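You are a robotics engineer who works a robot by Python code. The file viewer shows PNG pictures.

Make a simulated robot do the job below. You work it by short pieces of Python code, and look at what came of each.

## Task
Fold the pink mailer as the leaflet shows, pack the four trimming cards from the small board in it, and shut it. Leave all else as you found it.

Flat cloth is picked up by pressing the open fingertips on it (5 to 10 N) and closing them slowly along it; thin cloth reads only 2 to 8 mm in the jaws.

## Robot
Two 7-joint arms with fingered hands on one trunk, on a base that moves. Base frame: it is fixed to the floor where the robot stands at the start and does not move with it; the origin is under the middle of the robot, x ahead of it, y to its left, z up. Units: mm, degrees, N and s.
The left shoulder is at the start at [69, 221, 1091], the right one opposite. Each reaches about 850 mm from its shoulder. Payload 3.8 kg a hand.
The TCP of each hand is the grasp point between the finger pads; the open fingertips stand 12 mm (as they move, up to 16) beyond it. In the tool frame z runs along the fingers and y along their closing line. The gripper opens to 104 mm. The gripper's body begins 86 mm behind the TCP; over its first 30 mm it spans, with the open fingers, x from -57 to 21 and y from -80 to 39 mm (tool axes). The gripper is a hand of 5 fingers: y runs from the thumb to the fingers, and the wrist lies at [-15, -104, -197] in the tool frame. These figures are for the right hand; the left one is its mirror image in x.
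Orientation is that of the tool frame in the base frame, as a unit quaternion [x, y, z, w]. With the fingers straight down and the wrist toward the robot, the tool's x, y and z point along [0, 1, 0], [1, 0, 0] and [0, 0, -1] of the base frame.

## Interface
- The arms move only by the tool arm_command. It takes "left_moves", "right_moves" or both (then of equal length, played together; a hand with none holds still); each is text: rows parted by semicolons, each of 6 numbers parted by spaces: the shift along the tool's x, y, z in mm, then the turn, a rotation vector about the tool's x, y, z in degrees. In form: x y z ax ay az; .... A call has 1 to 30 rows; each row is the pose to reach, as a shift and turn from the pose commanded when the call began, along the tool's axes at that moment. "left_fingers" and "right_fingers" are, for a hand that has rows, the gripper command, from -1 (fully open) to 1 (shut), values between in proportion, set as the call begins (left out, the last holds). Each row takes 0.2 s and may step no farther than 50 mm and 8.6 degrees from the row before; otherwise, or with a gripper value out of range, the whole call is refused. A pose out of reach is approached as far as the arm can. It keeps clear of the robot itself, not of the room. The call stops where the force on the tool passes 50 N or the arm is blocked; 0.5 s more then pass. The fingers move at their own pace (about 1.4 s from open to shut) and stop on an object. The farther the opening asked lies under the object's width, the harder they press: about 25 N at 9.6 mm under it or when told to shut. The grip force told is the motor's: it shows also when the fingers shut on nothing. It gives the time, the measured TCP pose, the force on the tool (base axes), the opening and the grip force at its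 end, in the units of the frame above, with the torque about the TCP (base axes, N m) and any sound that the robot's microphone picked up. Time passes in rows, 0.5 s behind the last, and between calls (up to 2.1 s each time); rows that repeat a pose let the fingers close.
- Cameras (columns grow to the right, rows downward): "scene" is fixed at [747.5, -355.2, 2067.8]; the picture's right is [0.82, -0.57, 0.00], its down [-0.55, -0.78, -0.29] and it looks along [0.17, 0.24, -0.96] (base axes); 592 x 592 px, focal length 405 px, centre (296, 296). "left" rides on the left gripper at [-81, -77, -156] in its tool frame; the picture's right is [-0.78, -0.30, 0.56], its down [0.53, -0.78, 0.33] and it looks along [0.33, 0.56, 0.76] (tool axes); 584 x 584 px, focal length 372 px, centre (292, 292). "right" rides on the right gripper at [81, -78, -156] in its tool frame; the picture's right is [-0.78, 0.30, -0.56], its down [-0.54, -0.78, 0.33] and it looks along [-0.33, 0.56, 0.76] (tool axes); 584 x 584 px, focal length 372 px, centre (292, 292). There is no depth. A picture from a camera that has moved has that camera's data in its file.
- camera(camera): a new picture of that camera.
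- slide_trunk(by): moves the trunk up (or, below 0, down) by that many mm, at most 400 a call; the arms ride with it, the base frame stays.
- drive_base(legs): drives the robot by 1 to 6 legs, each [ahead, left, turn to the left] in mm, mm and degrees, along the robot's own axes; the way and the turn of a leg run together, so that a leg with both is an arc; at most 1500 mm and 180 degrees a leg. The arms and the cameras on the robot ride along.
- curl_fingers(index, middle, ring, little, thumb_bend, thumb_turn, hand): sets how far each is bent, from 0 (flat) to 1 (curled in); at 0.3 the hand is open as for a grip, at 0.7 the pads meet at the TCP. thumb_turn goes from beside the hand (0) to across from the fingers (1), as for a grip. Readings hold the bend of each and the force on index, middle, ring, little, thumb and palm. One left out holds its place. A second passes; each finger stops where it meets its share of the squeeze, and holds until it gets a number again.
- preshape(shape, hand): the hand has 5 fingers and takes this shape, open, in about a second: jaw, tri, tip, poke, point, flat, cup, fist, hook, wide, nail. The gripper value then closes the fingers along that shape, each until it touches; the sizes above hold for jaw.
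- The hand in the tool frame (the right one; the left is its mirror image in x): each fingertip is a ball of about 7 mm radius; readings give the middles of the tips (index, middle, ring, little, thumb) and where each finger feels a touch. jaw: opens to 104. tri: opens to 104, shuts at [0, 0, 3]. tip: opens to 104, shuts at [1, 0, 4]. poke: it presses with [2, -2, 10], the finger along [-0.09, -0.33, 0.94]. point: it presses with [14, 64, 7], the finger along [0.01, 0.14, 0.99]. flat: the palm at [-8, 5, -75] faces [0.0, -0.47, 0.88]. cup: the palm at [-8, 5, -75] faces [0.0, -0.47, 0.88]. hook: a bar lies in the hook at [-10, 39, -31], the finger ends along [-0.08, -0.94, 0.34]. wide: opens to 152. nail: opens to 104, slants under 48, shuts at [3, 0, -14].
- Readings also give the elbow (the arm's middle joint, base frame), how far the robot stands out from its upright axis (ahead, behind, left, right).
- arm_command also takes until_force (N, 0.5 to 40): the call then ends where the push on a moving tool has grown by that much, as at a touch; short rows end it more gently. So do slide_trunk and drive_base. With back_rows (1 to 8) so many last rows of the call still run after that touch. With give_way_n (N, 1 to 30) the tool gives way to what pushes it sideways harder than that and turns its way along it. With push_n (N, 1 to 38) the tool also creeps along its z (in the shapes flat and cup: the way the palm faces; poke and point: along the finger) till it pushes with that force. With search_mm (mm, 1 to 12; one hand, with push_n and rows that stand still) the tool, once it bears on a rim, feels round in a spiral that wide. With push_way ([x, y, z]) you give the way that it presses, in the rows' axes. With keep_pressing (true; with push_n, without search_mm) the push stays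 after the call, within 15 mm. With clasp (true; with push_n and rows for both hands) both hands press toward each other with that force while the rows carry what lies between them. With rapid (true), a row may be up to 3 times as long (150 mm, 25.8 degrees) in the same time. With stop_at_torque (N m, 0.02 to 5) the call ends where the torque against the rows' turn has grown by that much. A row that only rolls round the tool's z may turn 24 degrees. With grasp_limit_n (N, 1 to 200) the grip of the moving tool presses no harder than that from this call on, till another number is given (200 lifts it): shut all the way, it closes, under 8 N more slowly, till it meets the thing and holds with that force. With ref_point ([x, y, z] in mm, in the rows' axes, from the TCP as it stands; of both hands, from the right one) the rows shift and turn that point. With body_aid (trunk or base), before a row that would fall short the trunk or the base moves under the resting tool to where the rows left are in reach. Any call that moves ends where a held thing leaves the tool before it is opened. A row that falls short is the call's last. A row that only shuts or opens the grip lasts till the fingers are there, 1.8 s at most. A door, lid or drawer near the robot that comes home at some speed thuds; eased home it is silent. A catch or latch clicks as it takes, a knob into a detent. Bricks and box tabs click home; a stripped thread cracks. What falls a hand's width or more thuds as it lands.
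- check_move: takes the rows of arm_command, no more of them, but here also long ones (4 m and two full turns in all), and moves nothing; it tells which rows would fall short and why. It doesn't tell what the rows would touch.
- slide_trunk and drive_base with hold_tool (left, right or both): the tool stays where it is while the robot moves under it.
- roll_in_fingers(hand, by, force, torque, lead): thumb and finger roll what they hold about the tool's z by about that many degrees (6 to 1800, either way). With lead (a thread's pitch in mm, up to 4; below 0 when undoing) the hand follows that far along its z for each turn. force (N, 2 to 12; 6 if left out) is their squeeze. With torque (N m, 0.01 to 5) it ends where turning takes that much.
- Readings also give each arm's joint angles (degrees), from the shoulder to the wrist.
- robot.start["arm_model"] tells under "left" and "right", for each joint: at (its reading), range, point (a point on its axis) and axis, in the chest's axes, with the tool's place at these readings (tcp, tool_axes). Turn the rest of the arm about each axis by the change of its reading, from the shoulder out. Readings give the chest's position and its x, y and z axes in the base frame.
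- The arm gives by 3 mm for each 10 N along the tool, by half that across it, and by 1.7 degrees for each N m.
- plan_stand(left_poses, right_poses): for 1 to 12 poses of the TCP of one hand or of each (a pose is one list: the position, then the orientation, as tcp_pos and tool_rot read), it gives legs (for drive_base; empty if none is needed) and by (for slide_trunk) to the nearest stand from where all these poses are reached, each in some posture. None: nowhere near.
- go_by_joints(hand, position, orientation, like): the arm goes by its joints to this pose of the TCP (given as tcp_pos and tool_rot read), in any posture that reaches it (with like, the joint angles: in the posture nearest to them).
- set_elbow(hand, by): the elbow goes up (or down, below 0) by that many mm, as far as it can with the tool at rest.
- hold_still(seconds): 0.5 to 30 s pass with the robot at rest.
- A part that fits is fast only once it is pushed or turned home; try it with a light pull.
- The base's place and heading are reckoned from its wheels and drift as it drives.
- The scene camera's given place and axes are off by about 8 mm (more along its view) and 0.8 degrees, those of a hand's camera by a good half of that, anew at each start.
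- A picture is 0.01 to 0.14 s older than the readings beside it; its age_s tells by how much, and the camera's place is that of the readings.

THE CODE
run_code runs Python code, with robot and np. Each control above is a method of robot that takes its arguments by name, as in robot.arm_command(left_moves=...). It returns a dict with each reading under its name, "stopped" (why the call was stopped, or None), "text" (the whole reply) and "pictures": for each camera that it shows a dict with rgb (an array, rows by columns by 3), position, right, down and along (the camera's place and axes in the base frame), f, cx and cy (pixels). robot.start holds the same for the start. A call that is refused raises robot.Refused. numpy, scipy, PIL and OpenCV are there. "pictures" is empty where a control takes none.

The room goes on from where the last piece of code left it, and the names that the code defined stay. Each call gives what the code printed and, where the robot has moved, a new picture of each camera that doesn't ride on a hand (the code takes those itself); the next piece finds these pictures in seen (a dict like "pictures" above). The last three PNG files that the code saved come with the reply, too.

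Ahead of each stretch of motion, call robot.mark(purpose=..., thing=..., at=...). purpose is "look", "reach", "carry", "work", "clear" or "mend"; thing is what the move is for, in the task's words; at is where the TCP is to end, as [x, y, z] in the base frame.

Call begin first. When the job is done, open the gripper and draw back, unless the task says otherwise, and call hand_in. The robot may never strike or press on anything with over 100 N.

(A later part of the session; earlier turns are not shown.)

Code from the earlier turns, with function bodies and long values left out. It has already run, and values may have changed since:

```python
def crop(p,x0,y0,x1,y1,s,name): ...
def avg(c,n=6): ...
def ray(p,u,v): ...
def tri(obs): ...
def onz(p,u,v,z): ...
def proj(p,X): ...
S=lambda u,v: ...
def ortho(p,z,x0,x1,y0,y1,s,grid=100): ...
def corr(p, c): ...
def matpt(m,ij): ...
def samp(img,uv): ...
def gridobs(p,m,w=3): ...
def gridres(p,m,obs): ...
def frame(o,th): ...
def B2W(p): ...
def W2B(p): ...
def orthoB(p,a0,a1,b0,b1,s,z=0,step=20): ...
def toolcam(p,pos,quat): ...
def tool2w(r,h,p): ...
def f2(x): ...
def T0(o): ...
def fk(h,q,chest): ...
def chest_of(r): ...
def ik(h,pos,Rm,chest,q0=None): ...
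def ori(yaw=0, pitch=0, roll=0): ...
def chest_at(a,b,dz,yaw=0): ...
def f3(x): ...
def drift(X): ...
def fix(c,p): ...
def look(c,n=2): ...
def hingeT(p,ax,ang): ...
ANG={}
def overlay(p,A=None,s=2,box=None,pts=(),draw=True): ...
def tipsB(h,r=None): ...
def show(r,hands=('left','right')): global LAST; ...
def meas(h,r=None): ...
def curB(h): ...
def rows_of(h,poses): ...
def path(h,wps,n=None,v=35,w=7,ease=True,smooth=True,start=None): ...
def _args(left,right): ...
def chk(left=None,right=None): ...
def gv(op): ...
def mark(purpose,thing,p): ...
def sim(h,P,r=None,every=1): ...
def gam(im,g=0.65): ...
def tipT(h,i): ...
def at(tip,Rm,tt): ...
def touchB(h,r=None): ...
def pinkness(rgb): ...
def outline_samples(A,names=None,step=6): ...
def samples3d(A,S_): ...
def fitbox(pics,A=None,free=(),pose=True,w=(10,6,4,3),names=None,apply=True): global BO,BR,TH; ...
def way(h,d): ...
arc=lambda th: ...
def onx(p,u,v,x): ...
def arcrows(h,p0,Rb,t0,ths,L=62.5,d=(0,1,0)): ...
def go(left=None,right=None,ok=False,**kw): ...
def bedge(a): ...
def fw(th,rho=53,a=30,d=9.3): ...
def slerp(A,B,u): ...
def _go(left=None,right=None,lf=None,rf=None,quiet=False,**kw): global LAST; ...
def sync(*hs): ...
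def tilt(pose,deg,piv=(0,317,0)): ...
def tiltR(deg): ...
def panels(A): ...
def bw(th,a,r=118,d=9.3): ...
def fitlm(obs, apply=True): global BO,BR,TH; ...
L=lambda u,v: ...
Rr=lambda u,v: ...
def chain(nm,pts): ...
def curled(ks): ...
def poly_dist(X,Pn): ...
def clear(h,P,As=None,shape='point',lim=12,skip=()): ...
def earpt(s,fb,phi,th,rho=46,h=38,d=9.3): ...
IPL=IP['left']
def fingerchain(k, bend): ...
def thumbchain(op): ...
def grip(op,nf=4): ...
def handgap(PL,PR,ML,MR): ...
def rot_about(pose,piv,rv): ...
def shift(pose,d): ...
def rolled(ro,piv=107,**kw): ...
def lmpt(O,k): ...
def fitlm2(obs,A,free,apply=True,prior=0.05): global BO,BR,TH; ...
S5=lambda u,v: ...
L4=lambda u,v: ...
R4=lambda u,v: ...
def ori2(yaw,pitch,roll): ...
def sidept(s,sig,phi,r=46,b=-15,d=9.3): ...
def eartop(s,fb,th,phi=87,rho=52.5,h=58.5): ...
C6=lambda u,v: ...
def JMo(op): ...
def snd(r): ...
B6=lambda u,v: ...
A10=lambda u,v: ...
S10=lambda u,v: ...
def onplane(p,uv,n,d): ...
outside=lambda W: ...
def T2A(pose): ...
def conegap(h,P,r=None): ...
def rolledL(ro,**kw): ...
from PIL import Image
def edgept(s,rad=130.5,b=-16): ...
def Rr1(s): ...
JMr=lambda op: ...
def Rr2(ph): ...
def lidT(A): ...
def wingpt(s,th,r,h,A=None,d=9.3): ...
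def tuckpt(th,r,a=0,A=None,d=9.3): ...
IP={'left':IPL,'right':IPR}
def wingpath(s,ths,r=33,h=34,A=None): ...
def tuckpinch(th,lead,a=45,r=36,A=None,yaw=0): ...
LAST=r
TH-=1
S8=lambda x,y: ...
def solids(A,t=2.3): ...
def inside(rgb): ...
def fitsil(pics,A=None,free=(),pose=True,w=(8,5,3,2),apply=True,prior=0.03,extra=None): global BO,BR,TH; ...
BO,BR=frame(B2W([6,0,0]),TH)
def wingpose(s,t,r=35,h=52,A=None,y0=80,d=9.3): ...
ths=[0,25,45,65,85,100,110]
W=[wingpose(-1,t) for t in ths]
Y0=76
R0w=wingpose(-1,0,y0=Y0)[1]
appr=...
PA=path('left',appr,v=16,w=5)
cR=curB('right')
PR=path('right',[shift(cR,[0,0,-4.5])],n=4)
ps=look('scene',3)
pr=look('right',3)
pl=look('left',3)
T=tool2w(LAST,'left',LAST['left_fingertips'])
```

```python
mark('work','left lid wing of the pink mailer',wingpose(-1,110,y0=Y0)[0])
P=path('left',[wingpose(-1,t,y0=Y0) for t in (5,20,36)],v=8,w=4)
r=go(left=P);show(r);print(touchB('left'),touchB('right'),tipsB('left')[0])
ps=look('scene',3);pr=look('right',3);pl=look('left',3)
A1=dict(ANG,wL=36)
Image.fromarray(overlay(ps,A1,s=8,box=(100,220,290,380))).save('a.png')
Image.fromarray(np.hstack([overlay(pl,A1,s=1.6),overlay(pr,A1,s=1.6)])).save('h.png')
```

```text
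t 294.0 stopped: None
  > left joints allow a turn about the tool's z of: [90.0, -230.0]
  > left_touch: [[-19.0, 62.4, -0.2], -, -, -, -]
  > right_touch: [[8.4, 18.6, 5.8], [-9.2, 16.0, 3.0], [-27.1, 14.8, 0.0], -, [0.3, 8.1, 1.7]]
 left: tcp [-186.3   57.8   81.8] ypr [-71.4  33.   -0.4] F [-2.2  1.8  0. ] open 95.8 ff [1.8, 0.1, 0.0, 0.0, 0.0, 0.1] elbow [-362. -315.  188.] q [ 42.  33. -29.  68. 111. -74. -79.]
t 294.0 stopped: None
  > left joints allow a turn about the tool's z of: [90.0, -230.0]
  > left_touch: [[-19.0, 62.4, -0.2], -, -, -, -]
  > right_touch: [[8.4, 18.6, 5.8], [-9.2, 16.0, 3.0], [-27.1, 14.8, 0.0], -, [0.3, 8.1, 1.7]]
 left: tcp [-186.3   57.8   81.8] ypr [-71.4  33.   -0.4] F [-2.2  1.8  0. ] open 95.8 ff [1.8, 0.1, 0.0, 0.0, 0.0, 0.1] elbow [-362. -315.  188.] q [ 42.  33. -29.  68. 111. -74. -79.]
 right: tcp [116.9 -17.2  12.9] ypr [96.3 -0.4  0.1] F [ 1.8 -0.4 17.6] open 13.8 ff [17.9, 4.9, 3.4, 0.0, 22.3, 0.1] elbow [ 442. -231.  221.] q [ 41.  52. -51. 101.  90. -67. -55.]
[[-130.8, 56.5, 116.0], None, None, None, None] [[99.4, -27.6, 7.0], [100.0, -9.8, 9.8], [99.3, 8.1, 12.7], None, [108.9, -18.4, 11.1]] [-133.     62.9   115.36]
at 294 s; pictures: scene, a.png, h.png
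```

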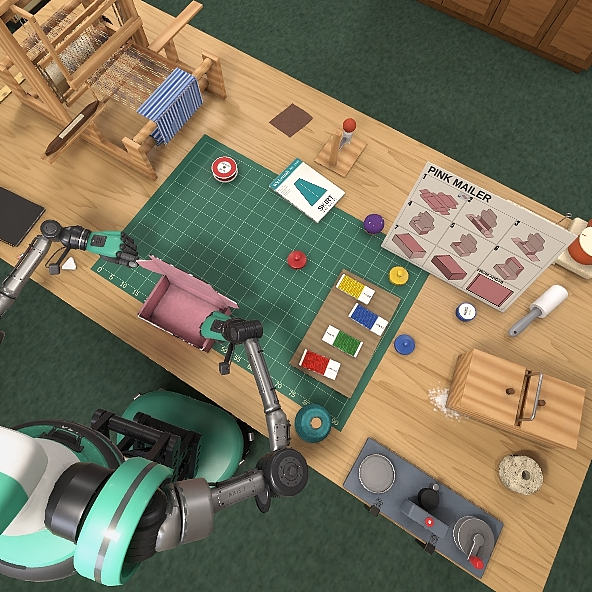

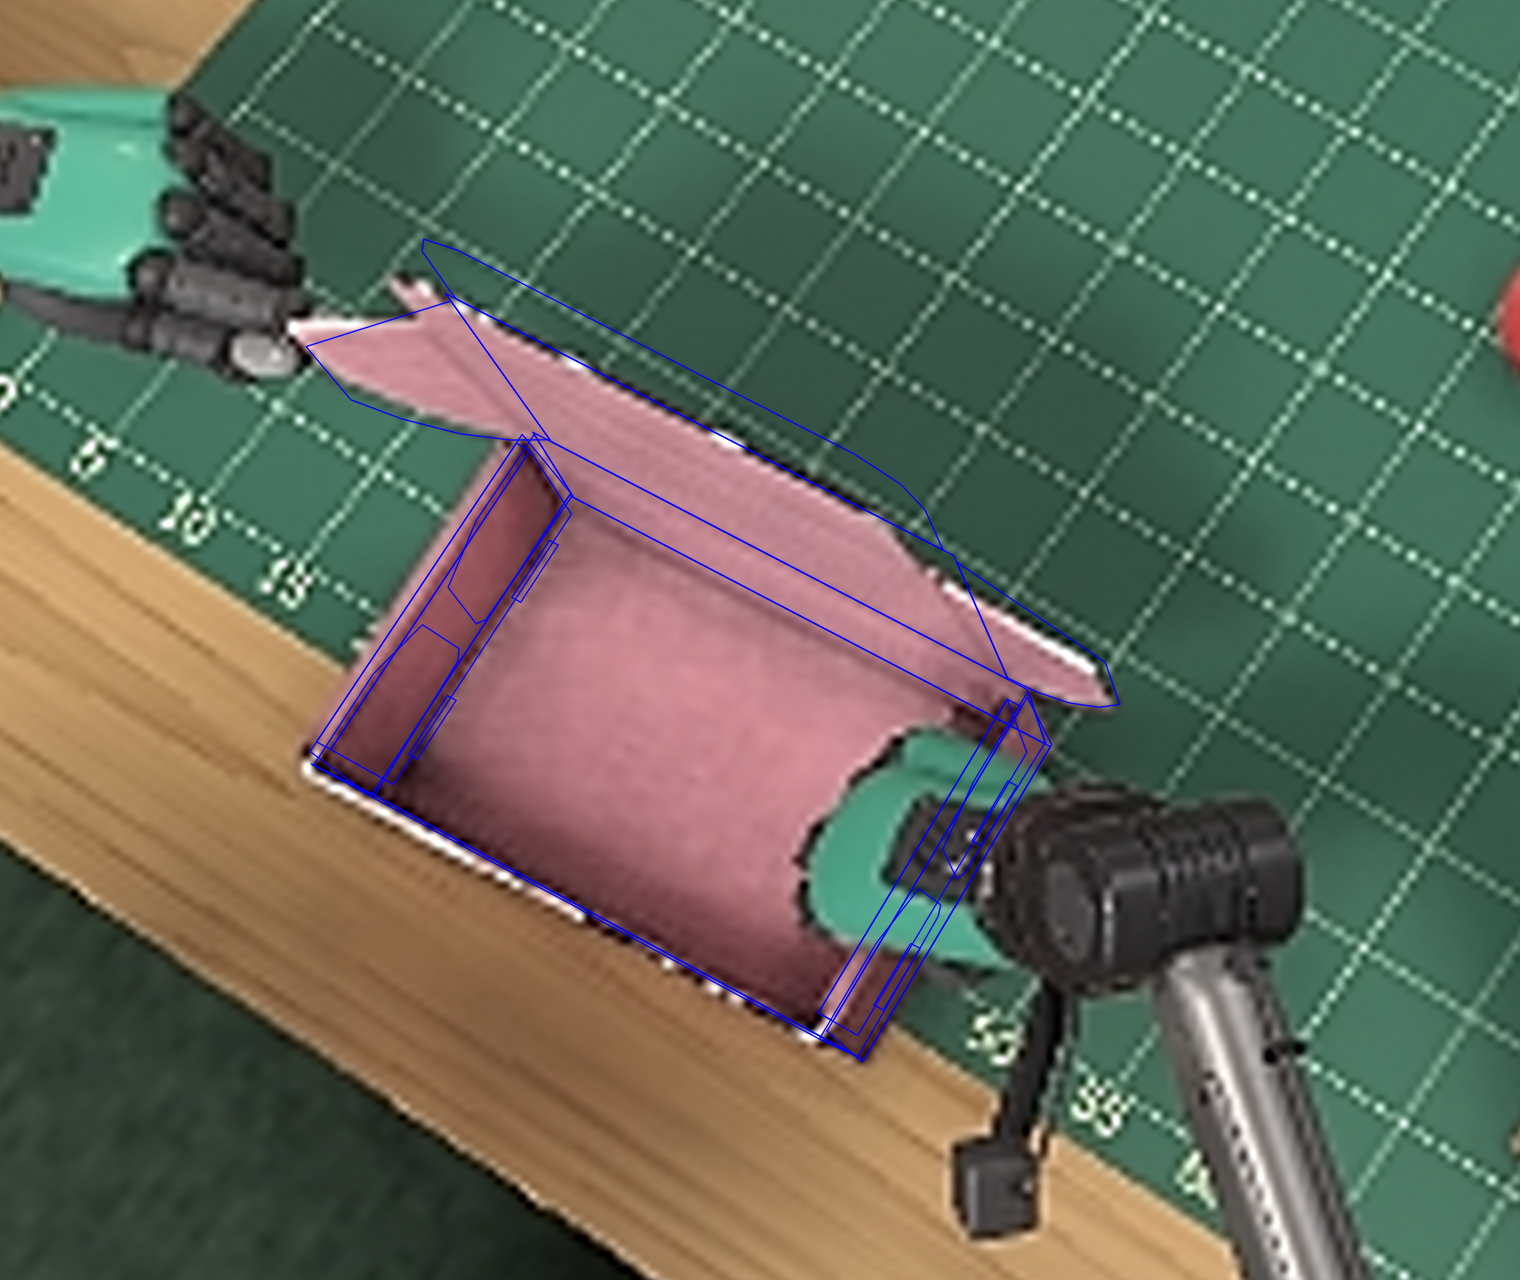

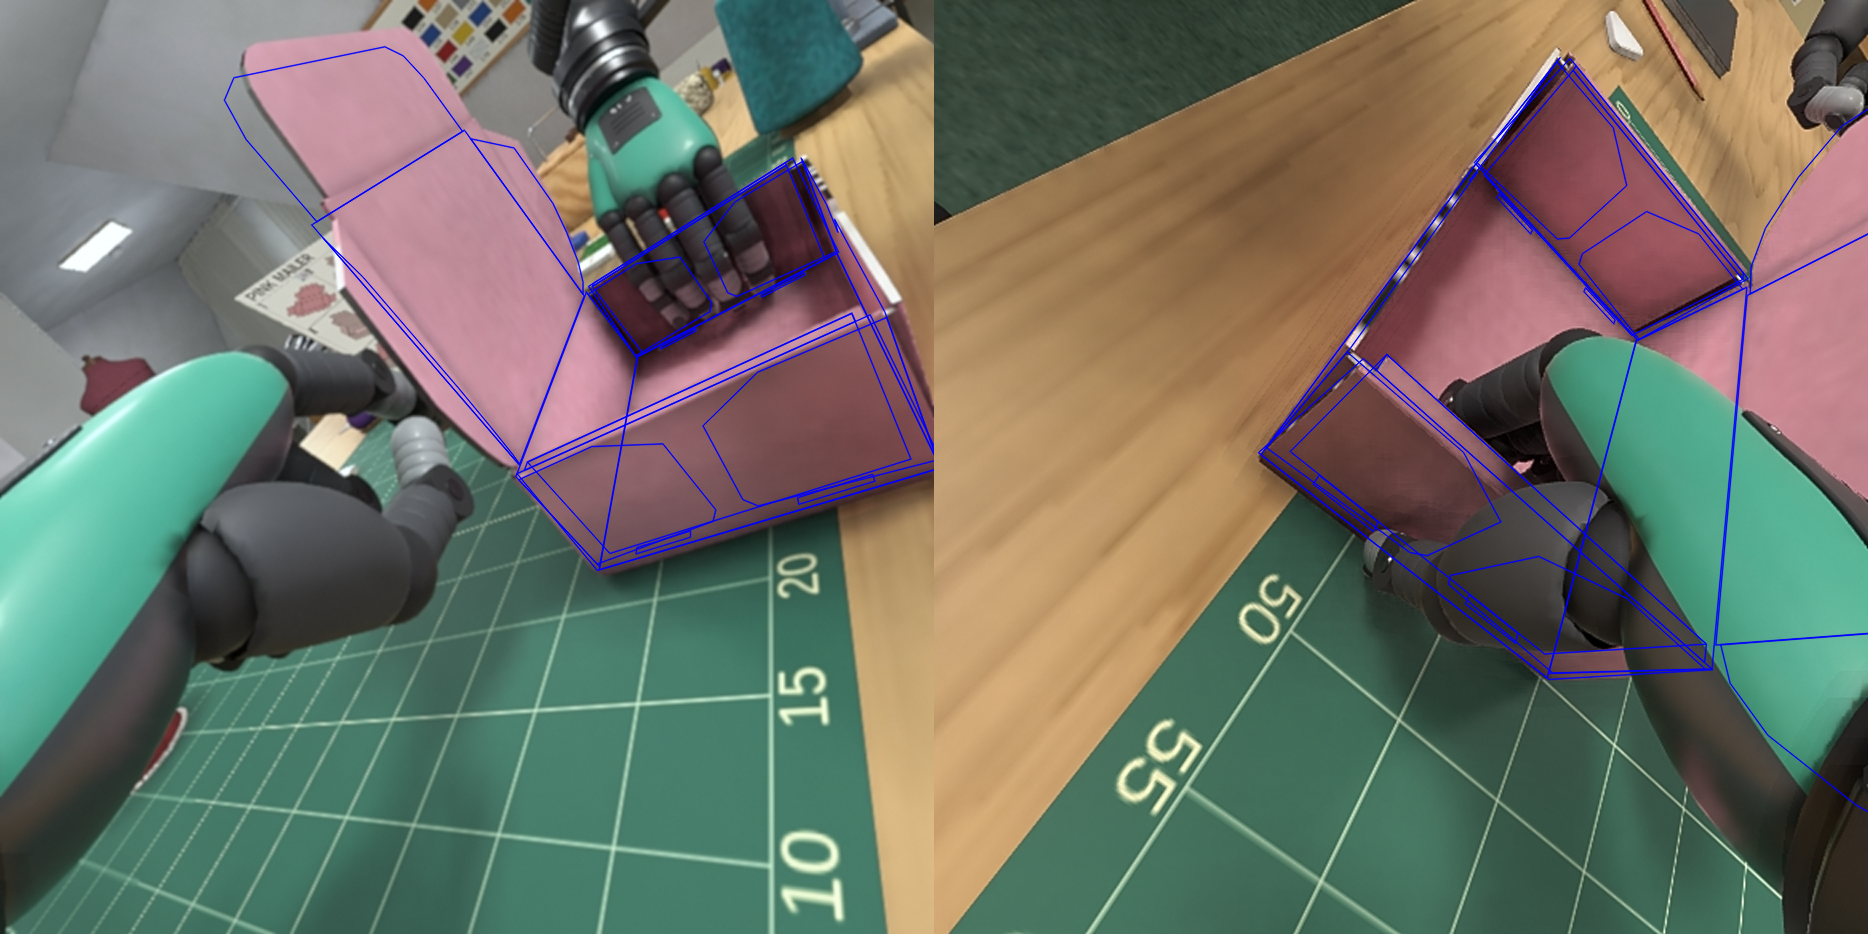

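```python
A0=dict(ANG)
fitsil([ps,pr,pl],dict(ANG,wL=24,back=88,lid=5),free=('back','lid','wR','wL','front'),w=(6,4,3,2))
print(touchB('left'),touchB('right'))
Image.fromarray(overlay(ps,s=8,box=(100,220,290,380))).save('a.png')
Image.fromarray(np.hstack([overlay(pl,s=1.6),overlay(pr,s=1.6)])).save('h.png')
```

```text
sil [-1.6  0.3  0.9] {'back': 88.0, 'lid': 5.2, 'wR': 0.3, 'wL': 16.3, 'front': 84.4} n [245, 93, 176] med 0.57
[[-128.3, 58.2, 116.0], None, None, None, None] [[100.5, -29.5, 7.0], [101.5, -11.8, 9.8], [101.0, 6.2, 12.7], None, [110.2, -20.5, 11.1]]
at 294 s; pictures: a.png, h.png
```

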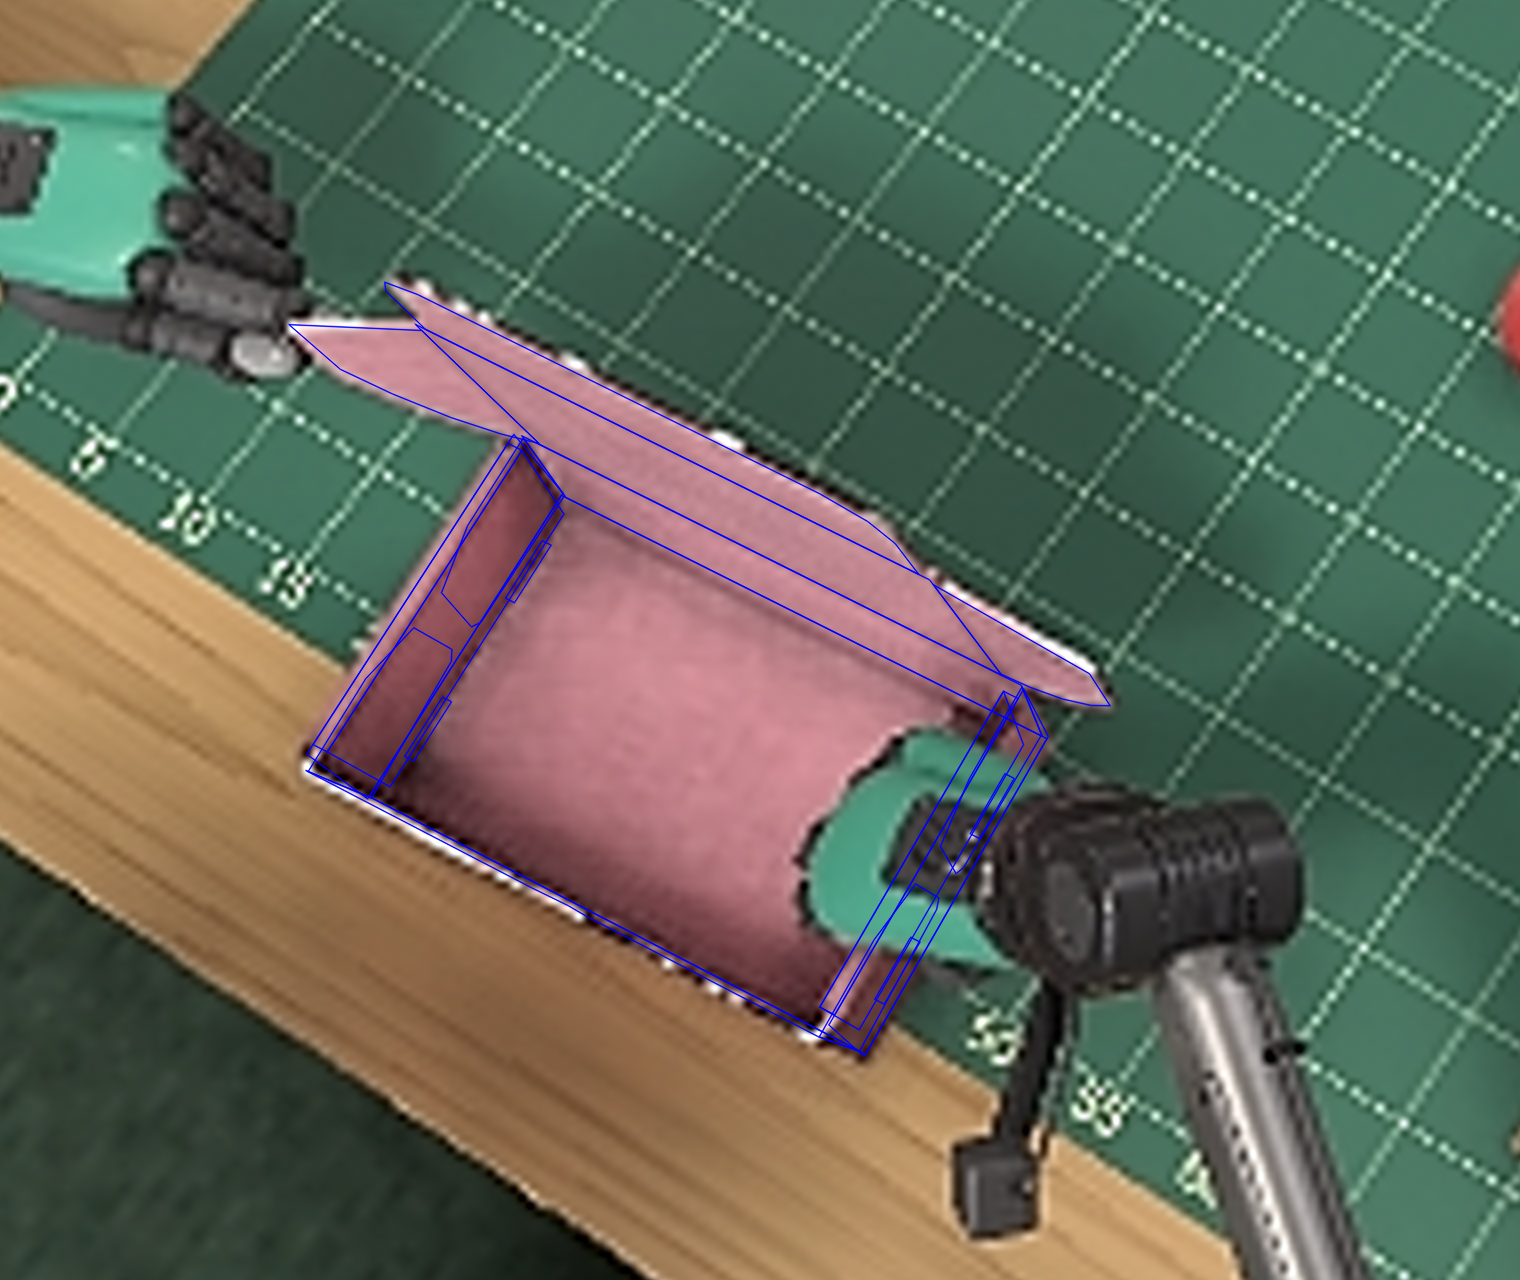

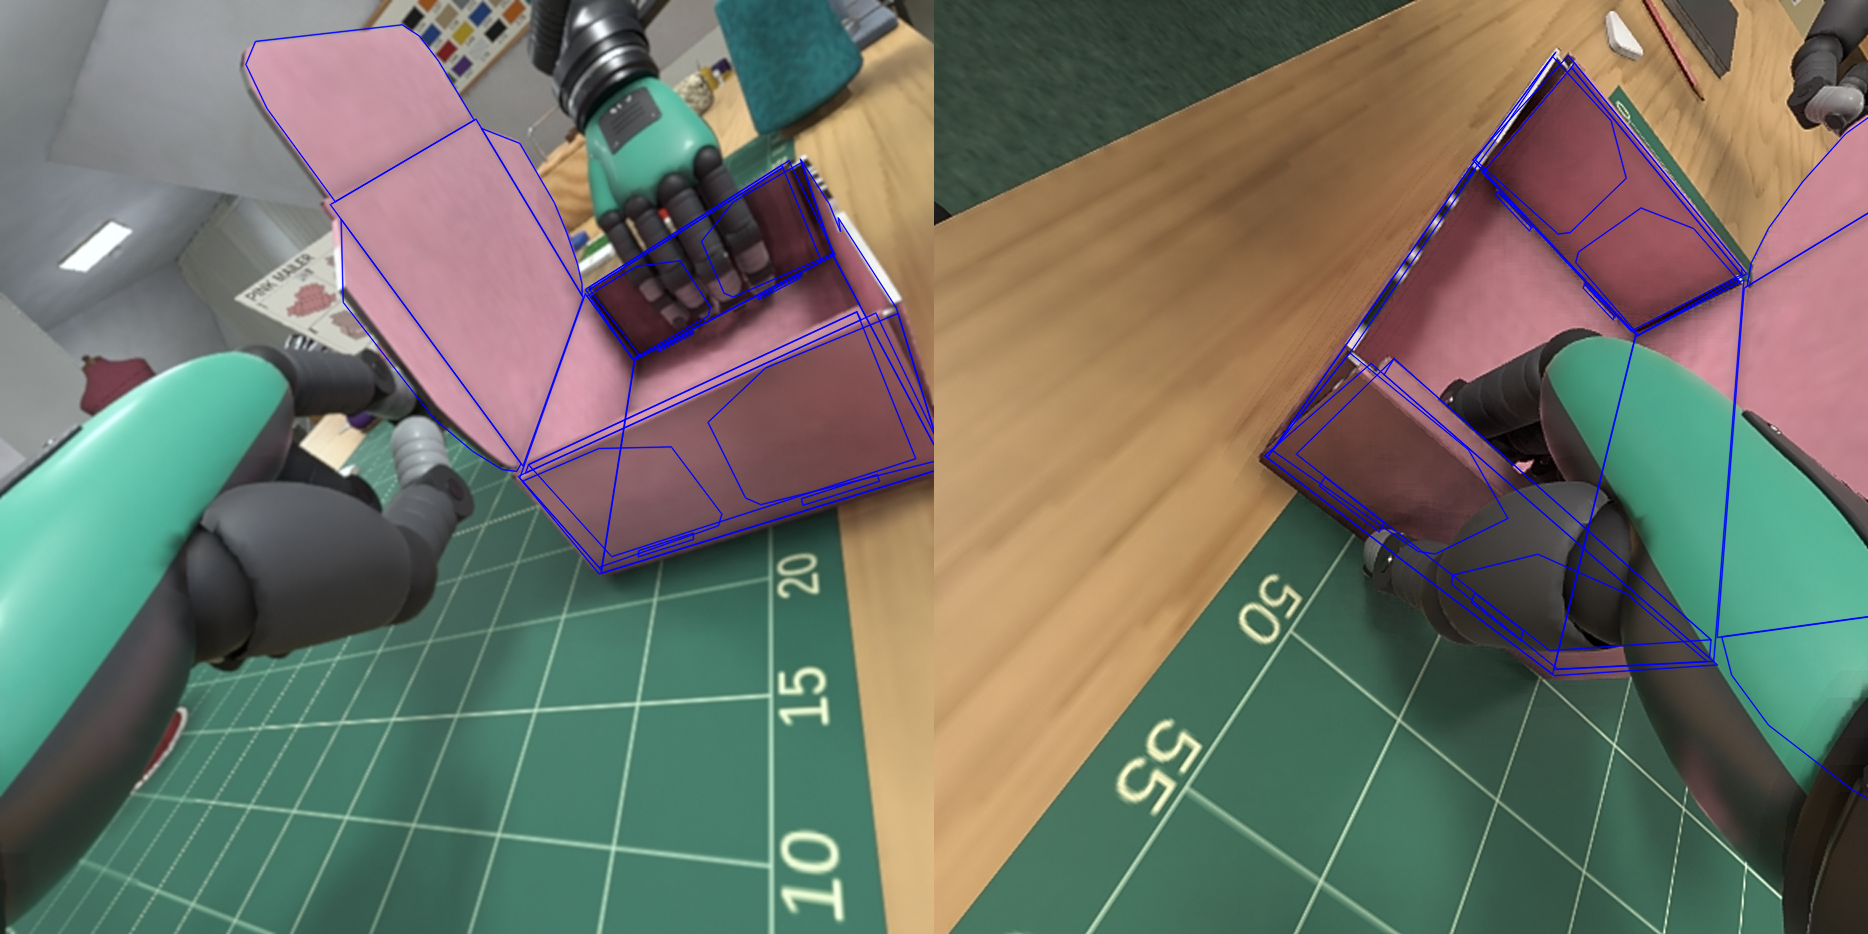

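```python
A2=dict(ANG,back=87.5,lid=3.5)
P=path('left',[wingpose(-1,t,A=A2,y0=Y0) for t in (45,65,85,100,112)],v=9,w=4);print(len(P))
chk(left=P)
r=go(left=P);show(r);print(snd(r),touchB('left'),touchB('right'),tipsB('left')[0])
ps=look('scene',3);pr=look('right',3);pl=look('left',3)
fitsil([ps,pr,pl],dict(A2,wL=108),free=('back','lid','wL'),w=(6,4,3,2))
print(touchB('left'),touchB('right'))
Image.fromarray(overlay(ps,s=8,box=(100,220,290,380))).save('a.png')
Image.fromarray(np.hstack([overlay(pl,s=1.6),overlay(pr,s=1.6)])).save('h.png')
```

```text
8
check: every row is in reach
left fingertips at the last pose, as now bent (base frame): [[671.0, 181.0, 996.0], [612.0, 249.0, 1017.0], [617.0, 264.0, 1020.0], [622.0, 275.0, 1025.0], [636.0, 199.0, 1007.0]]
t 296.2 stopped: None
  > left joints allow a turn about the tool's z of: [140.0, -140.0]
  > left_touch: [[-13.3, 70.8, 2.0], -, -, -, [-21.8, 36.0, -19.9]]
  > right_touch: [[8.8, 19.8, 8.1], [-9.7, 16.6, 2.7], [-27.2, 14.4, -0.8], -, [1.0, 6.6, 1.1]]
 left: tcp [-156.5   23.5   91.4] ypr [-60.4  27.3  -0.5] F [-13.5   5.9   7.4] open 95.8 ff [14.6, 0.1, 0.0, 0.0, 4.0, 0.1] elbow [-396. -371.  182.] q [ 30.  43. -30.  95.  99. -55. -56.]
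t 296.2 stopped: None
  > left joints allow a turn about the tool's z of: [140.0, -140.0]
  > left_touch: [[-13.3, 70.8, 2.0], -, -, -, [-21.8, 36.0, -19.9]]
  > right_touch: [[8.8, 19.8, 8.1], [-9.7, 16.6, 2.7], [-27.2, 14.4, -0.8], -, [1.0, 6.6, 1.1]]
 left: tcp [-156.5   23.5   91.4] ypr [-60.4  27.3  -0.5] F [-13.5   5.9   7.4] open 95.8 ff [14.6, 0.1, 0.0, 0.0, 4.0, 0.1] elbow [-396. -371.  182.] q [ 30.  43. -30.  95.  99. -55. -56.]
 right: tcp [118.1 -19.9  13.4] ypr [95.4 -0.3  0.2] F [ 5.  -2.1 18.8] open 13.8 ff [22.0, 3.7, 2.6, 0.1, 23.6, 0.0] elbow [ 438. -239.  224.] q [ 41.  52. -51. 101.  90. -67. -55.]
[] [[-94.5, 43.5, 122.2], None, None, None, [-126.0, 16.0, 125.8]] [[99.3, -30.6, 5.2], [100.7, -11.9, 10.6], [101.2, 5.8, 14.0], None, [111.6, -21.6, 12.3]] [-100.84   44.04  122.96]
sil [-1.   0.3  0.6] {'back': 84.2, 'lid': 4.8, 'wL': 106.4} n [110, 60, 78] med 0.41
[[-93.1, 44.2, 122.2], None, None, None, [-124.9, 17.1, 125.8]] [[99.9, -32.0, 5.2], [101.5, -13.3, 10.6], [102.2, 4.4, 14.0], None, [112.3, -23.1, 12.3]]
at 296 s; pictures: scene, a.png, h.png
```

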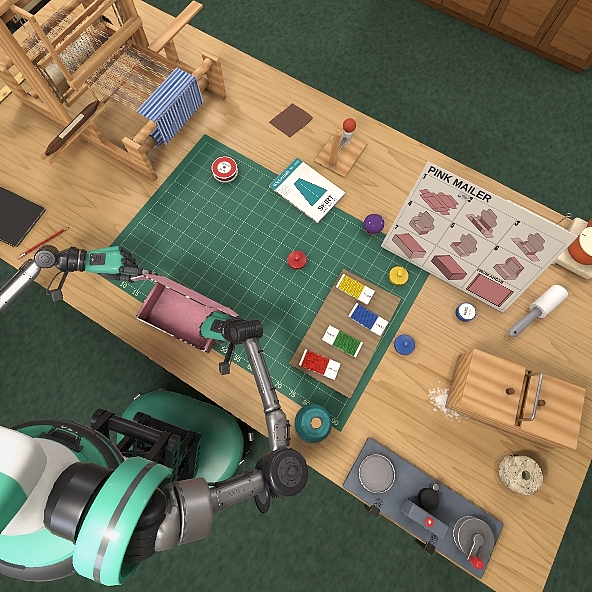

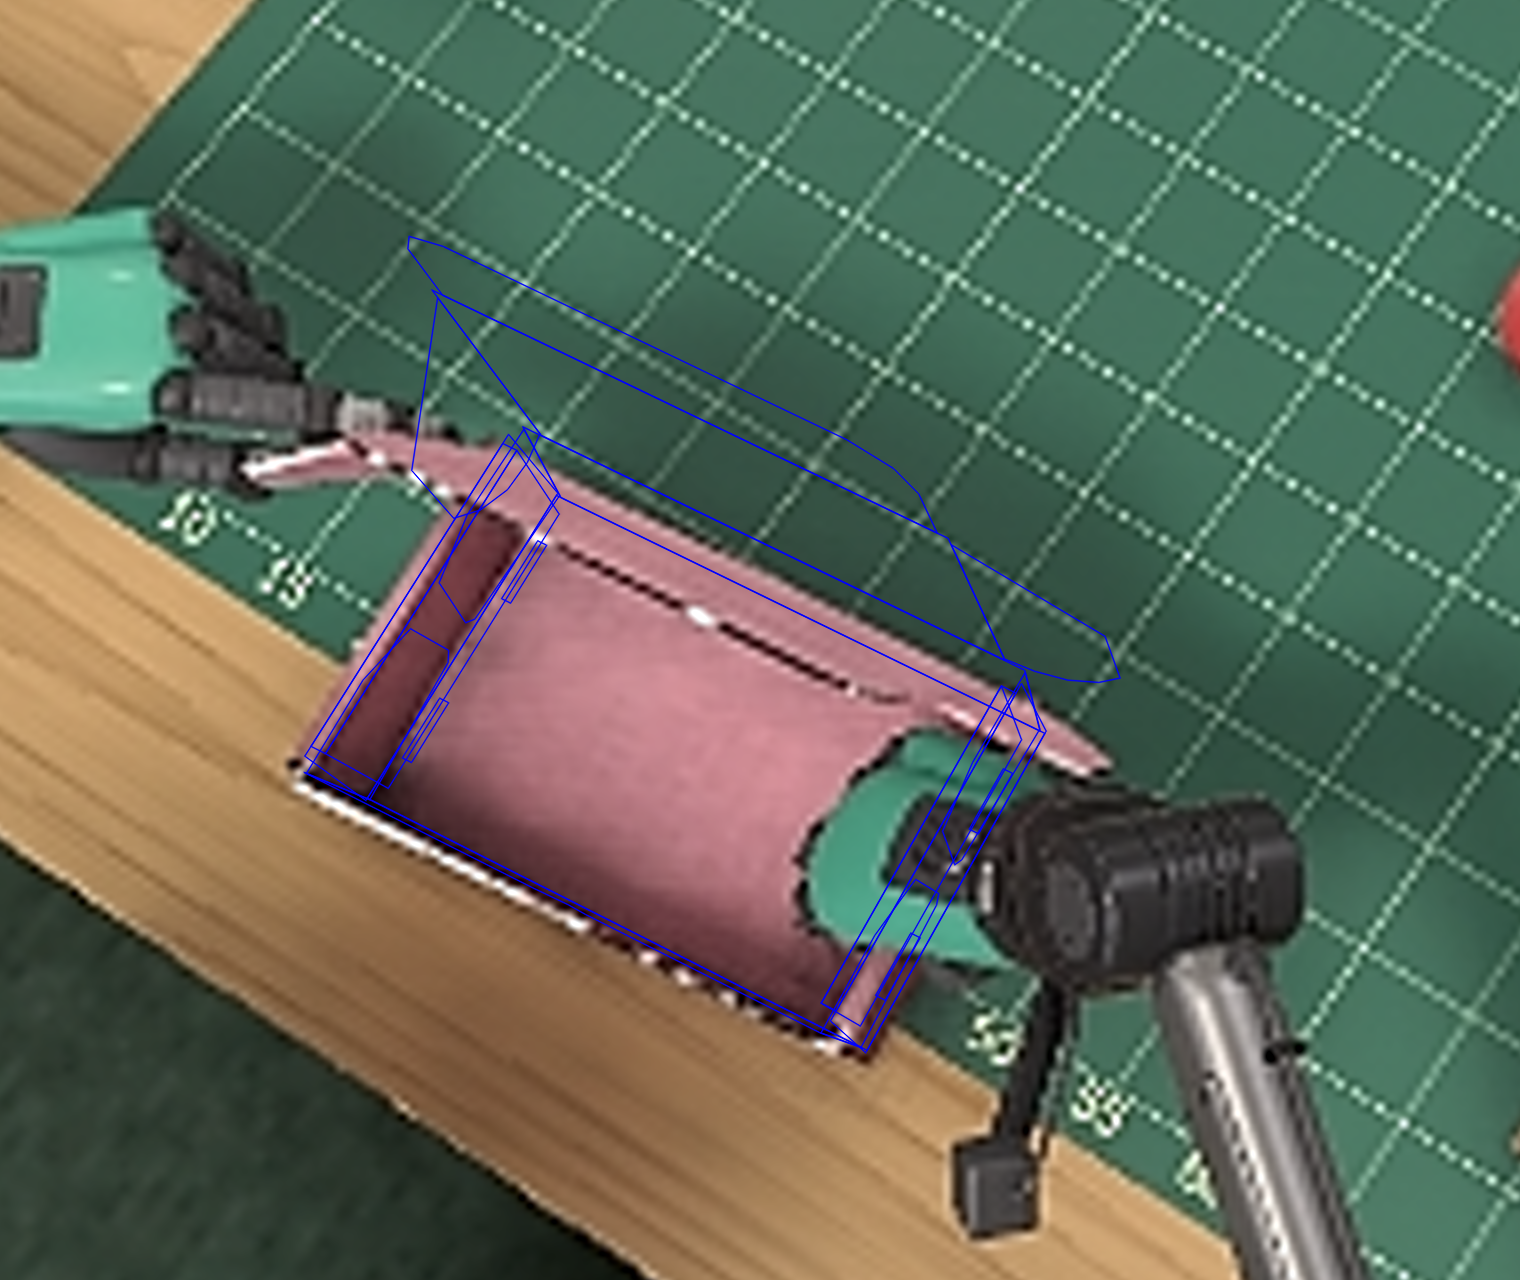

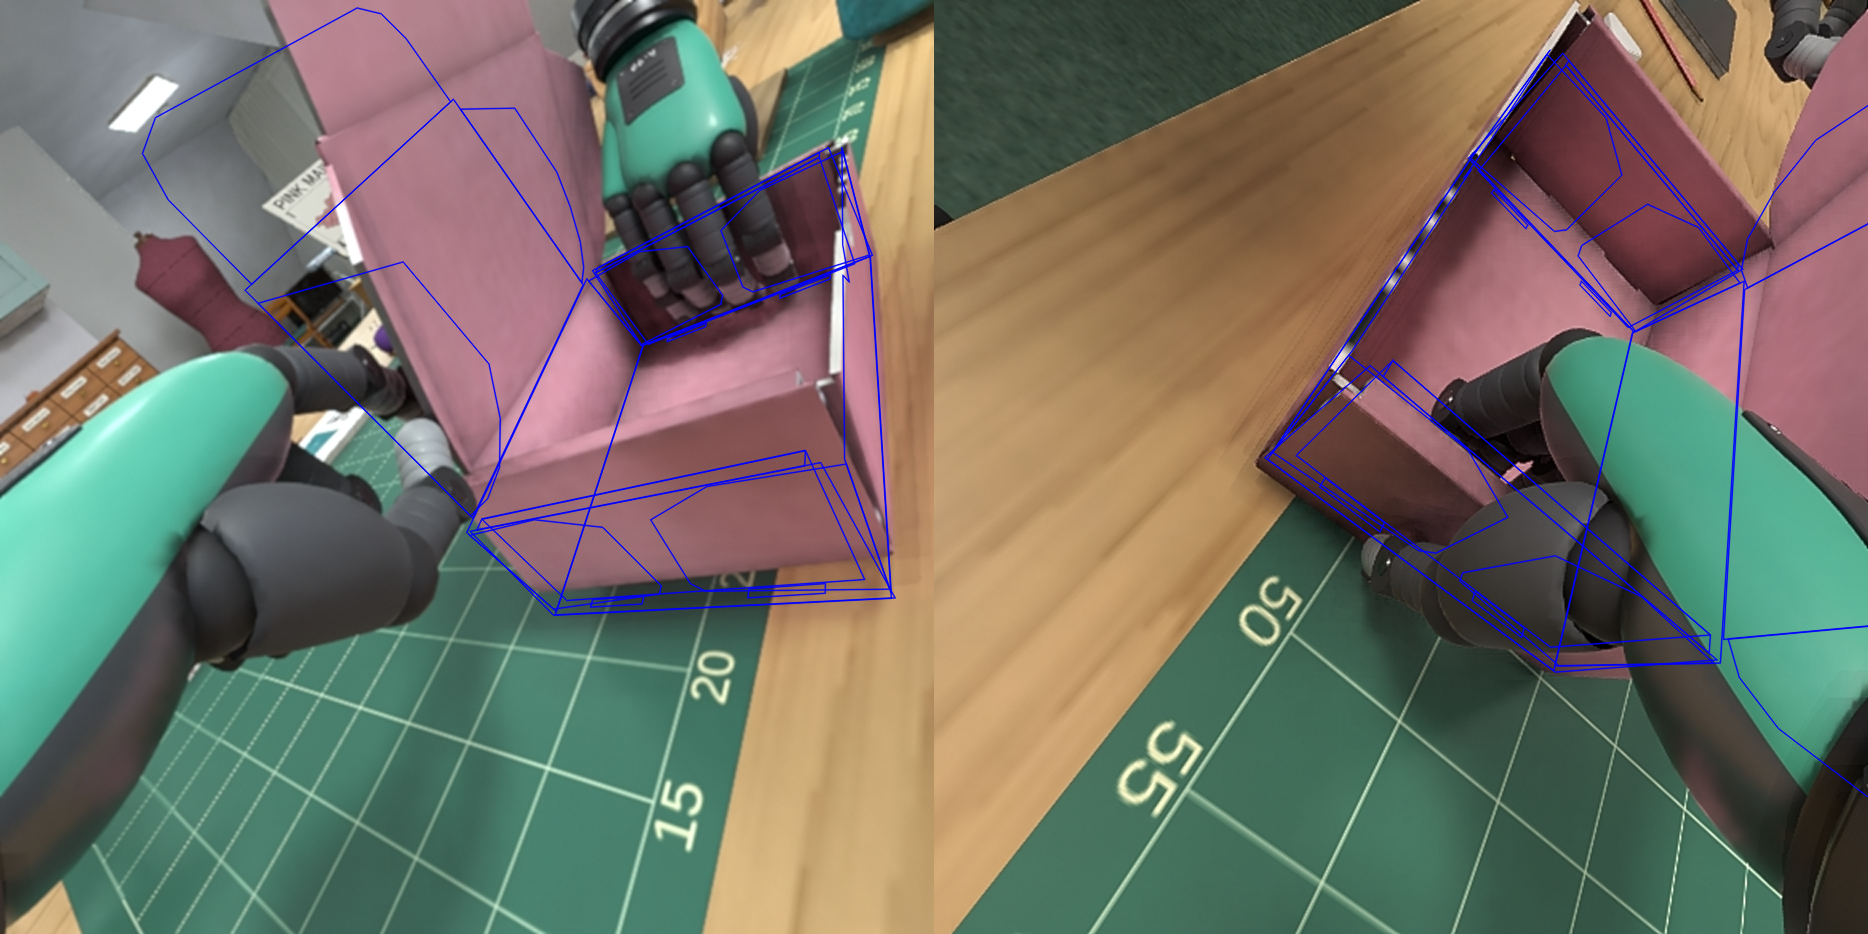

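```python
sv=(BO.copy(),BR.copy(),TH,dict(ANG))
for init in (dict(wL=50,back=90,lid=22,roll=4,lift=8,piv=0),):
    fitsil([ps,pr,pl],dict(ANG,**init),free=('back','lid','wL','wR','roll','lift','tilt','front'),w=(12,8,6,4,3,2))
print(touchB('left'),touchB('right'))
Image.fromarray(overlay(ps,s=8,box=(100,220,290,380))).save('a.png')
Image.fromarray(np.hstack([overlay(pl,s=1.6),overlay(pr,s=1.6)])).save('h.png')
Image.fromarray(np.hstack([overlay(pl,s=4,box=(200,200,430,400),draw=False),overlay(pr,s=4,box=(354,0,584,200),draw=False)])).save('z.png')
```

```text
sil [ 1.2 -1.6  1.3] {'back': 96.2, 'lid': 7.7, 'wL': 37.1, 'wR': -0.2, 'roll': 5.9, 'lift': 8.3, 'tilt': -0.1, 'front': 83.8} n [281, 89, 186] med 0.31
[[-93.3, 47.8, 122.2], None, None, None, [-125.7, 21.4, 125.8]] [[98.0, -32.5, 5.2], [100.0, -13.9, 10.6], [101.1, 3.7, 14.0], None, [110.6, -23.9, 12.3]]
at 296 s; pictures: a.png, h.png, z.png
```

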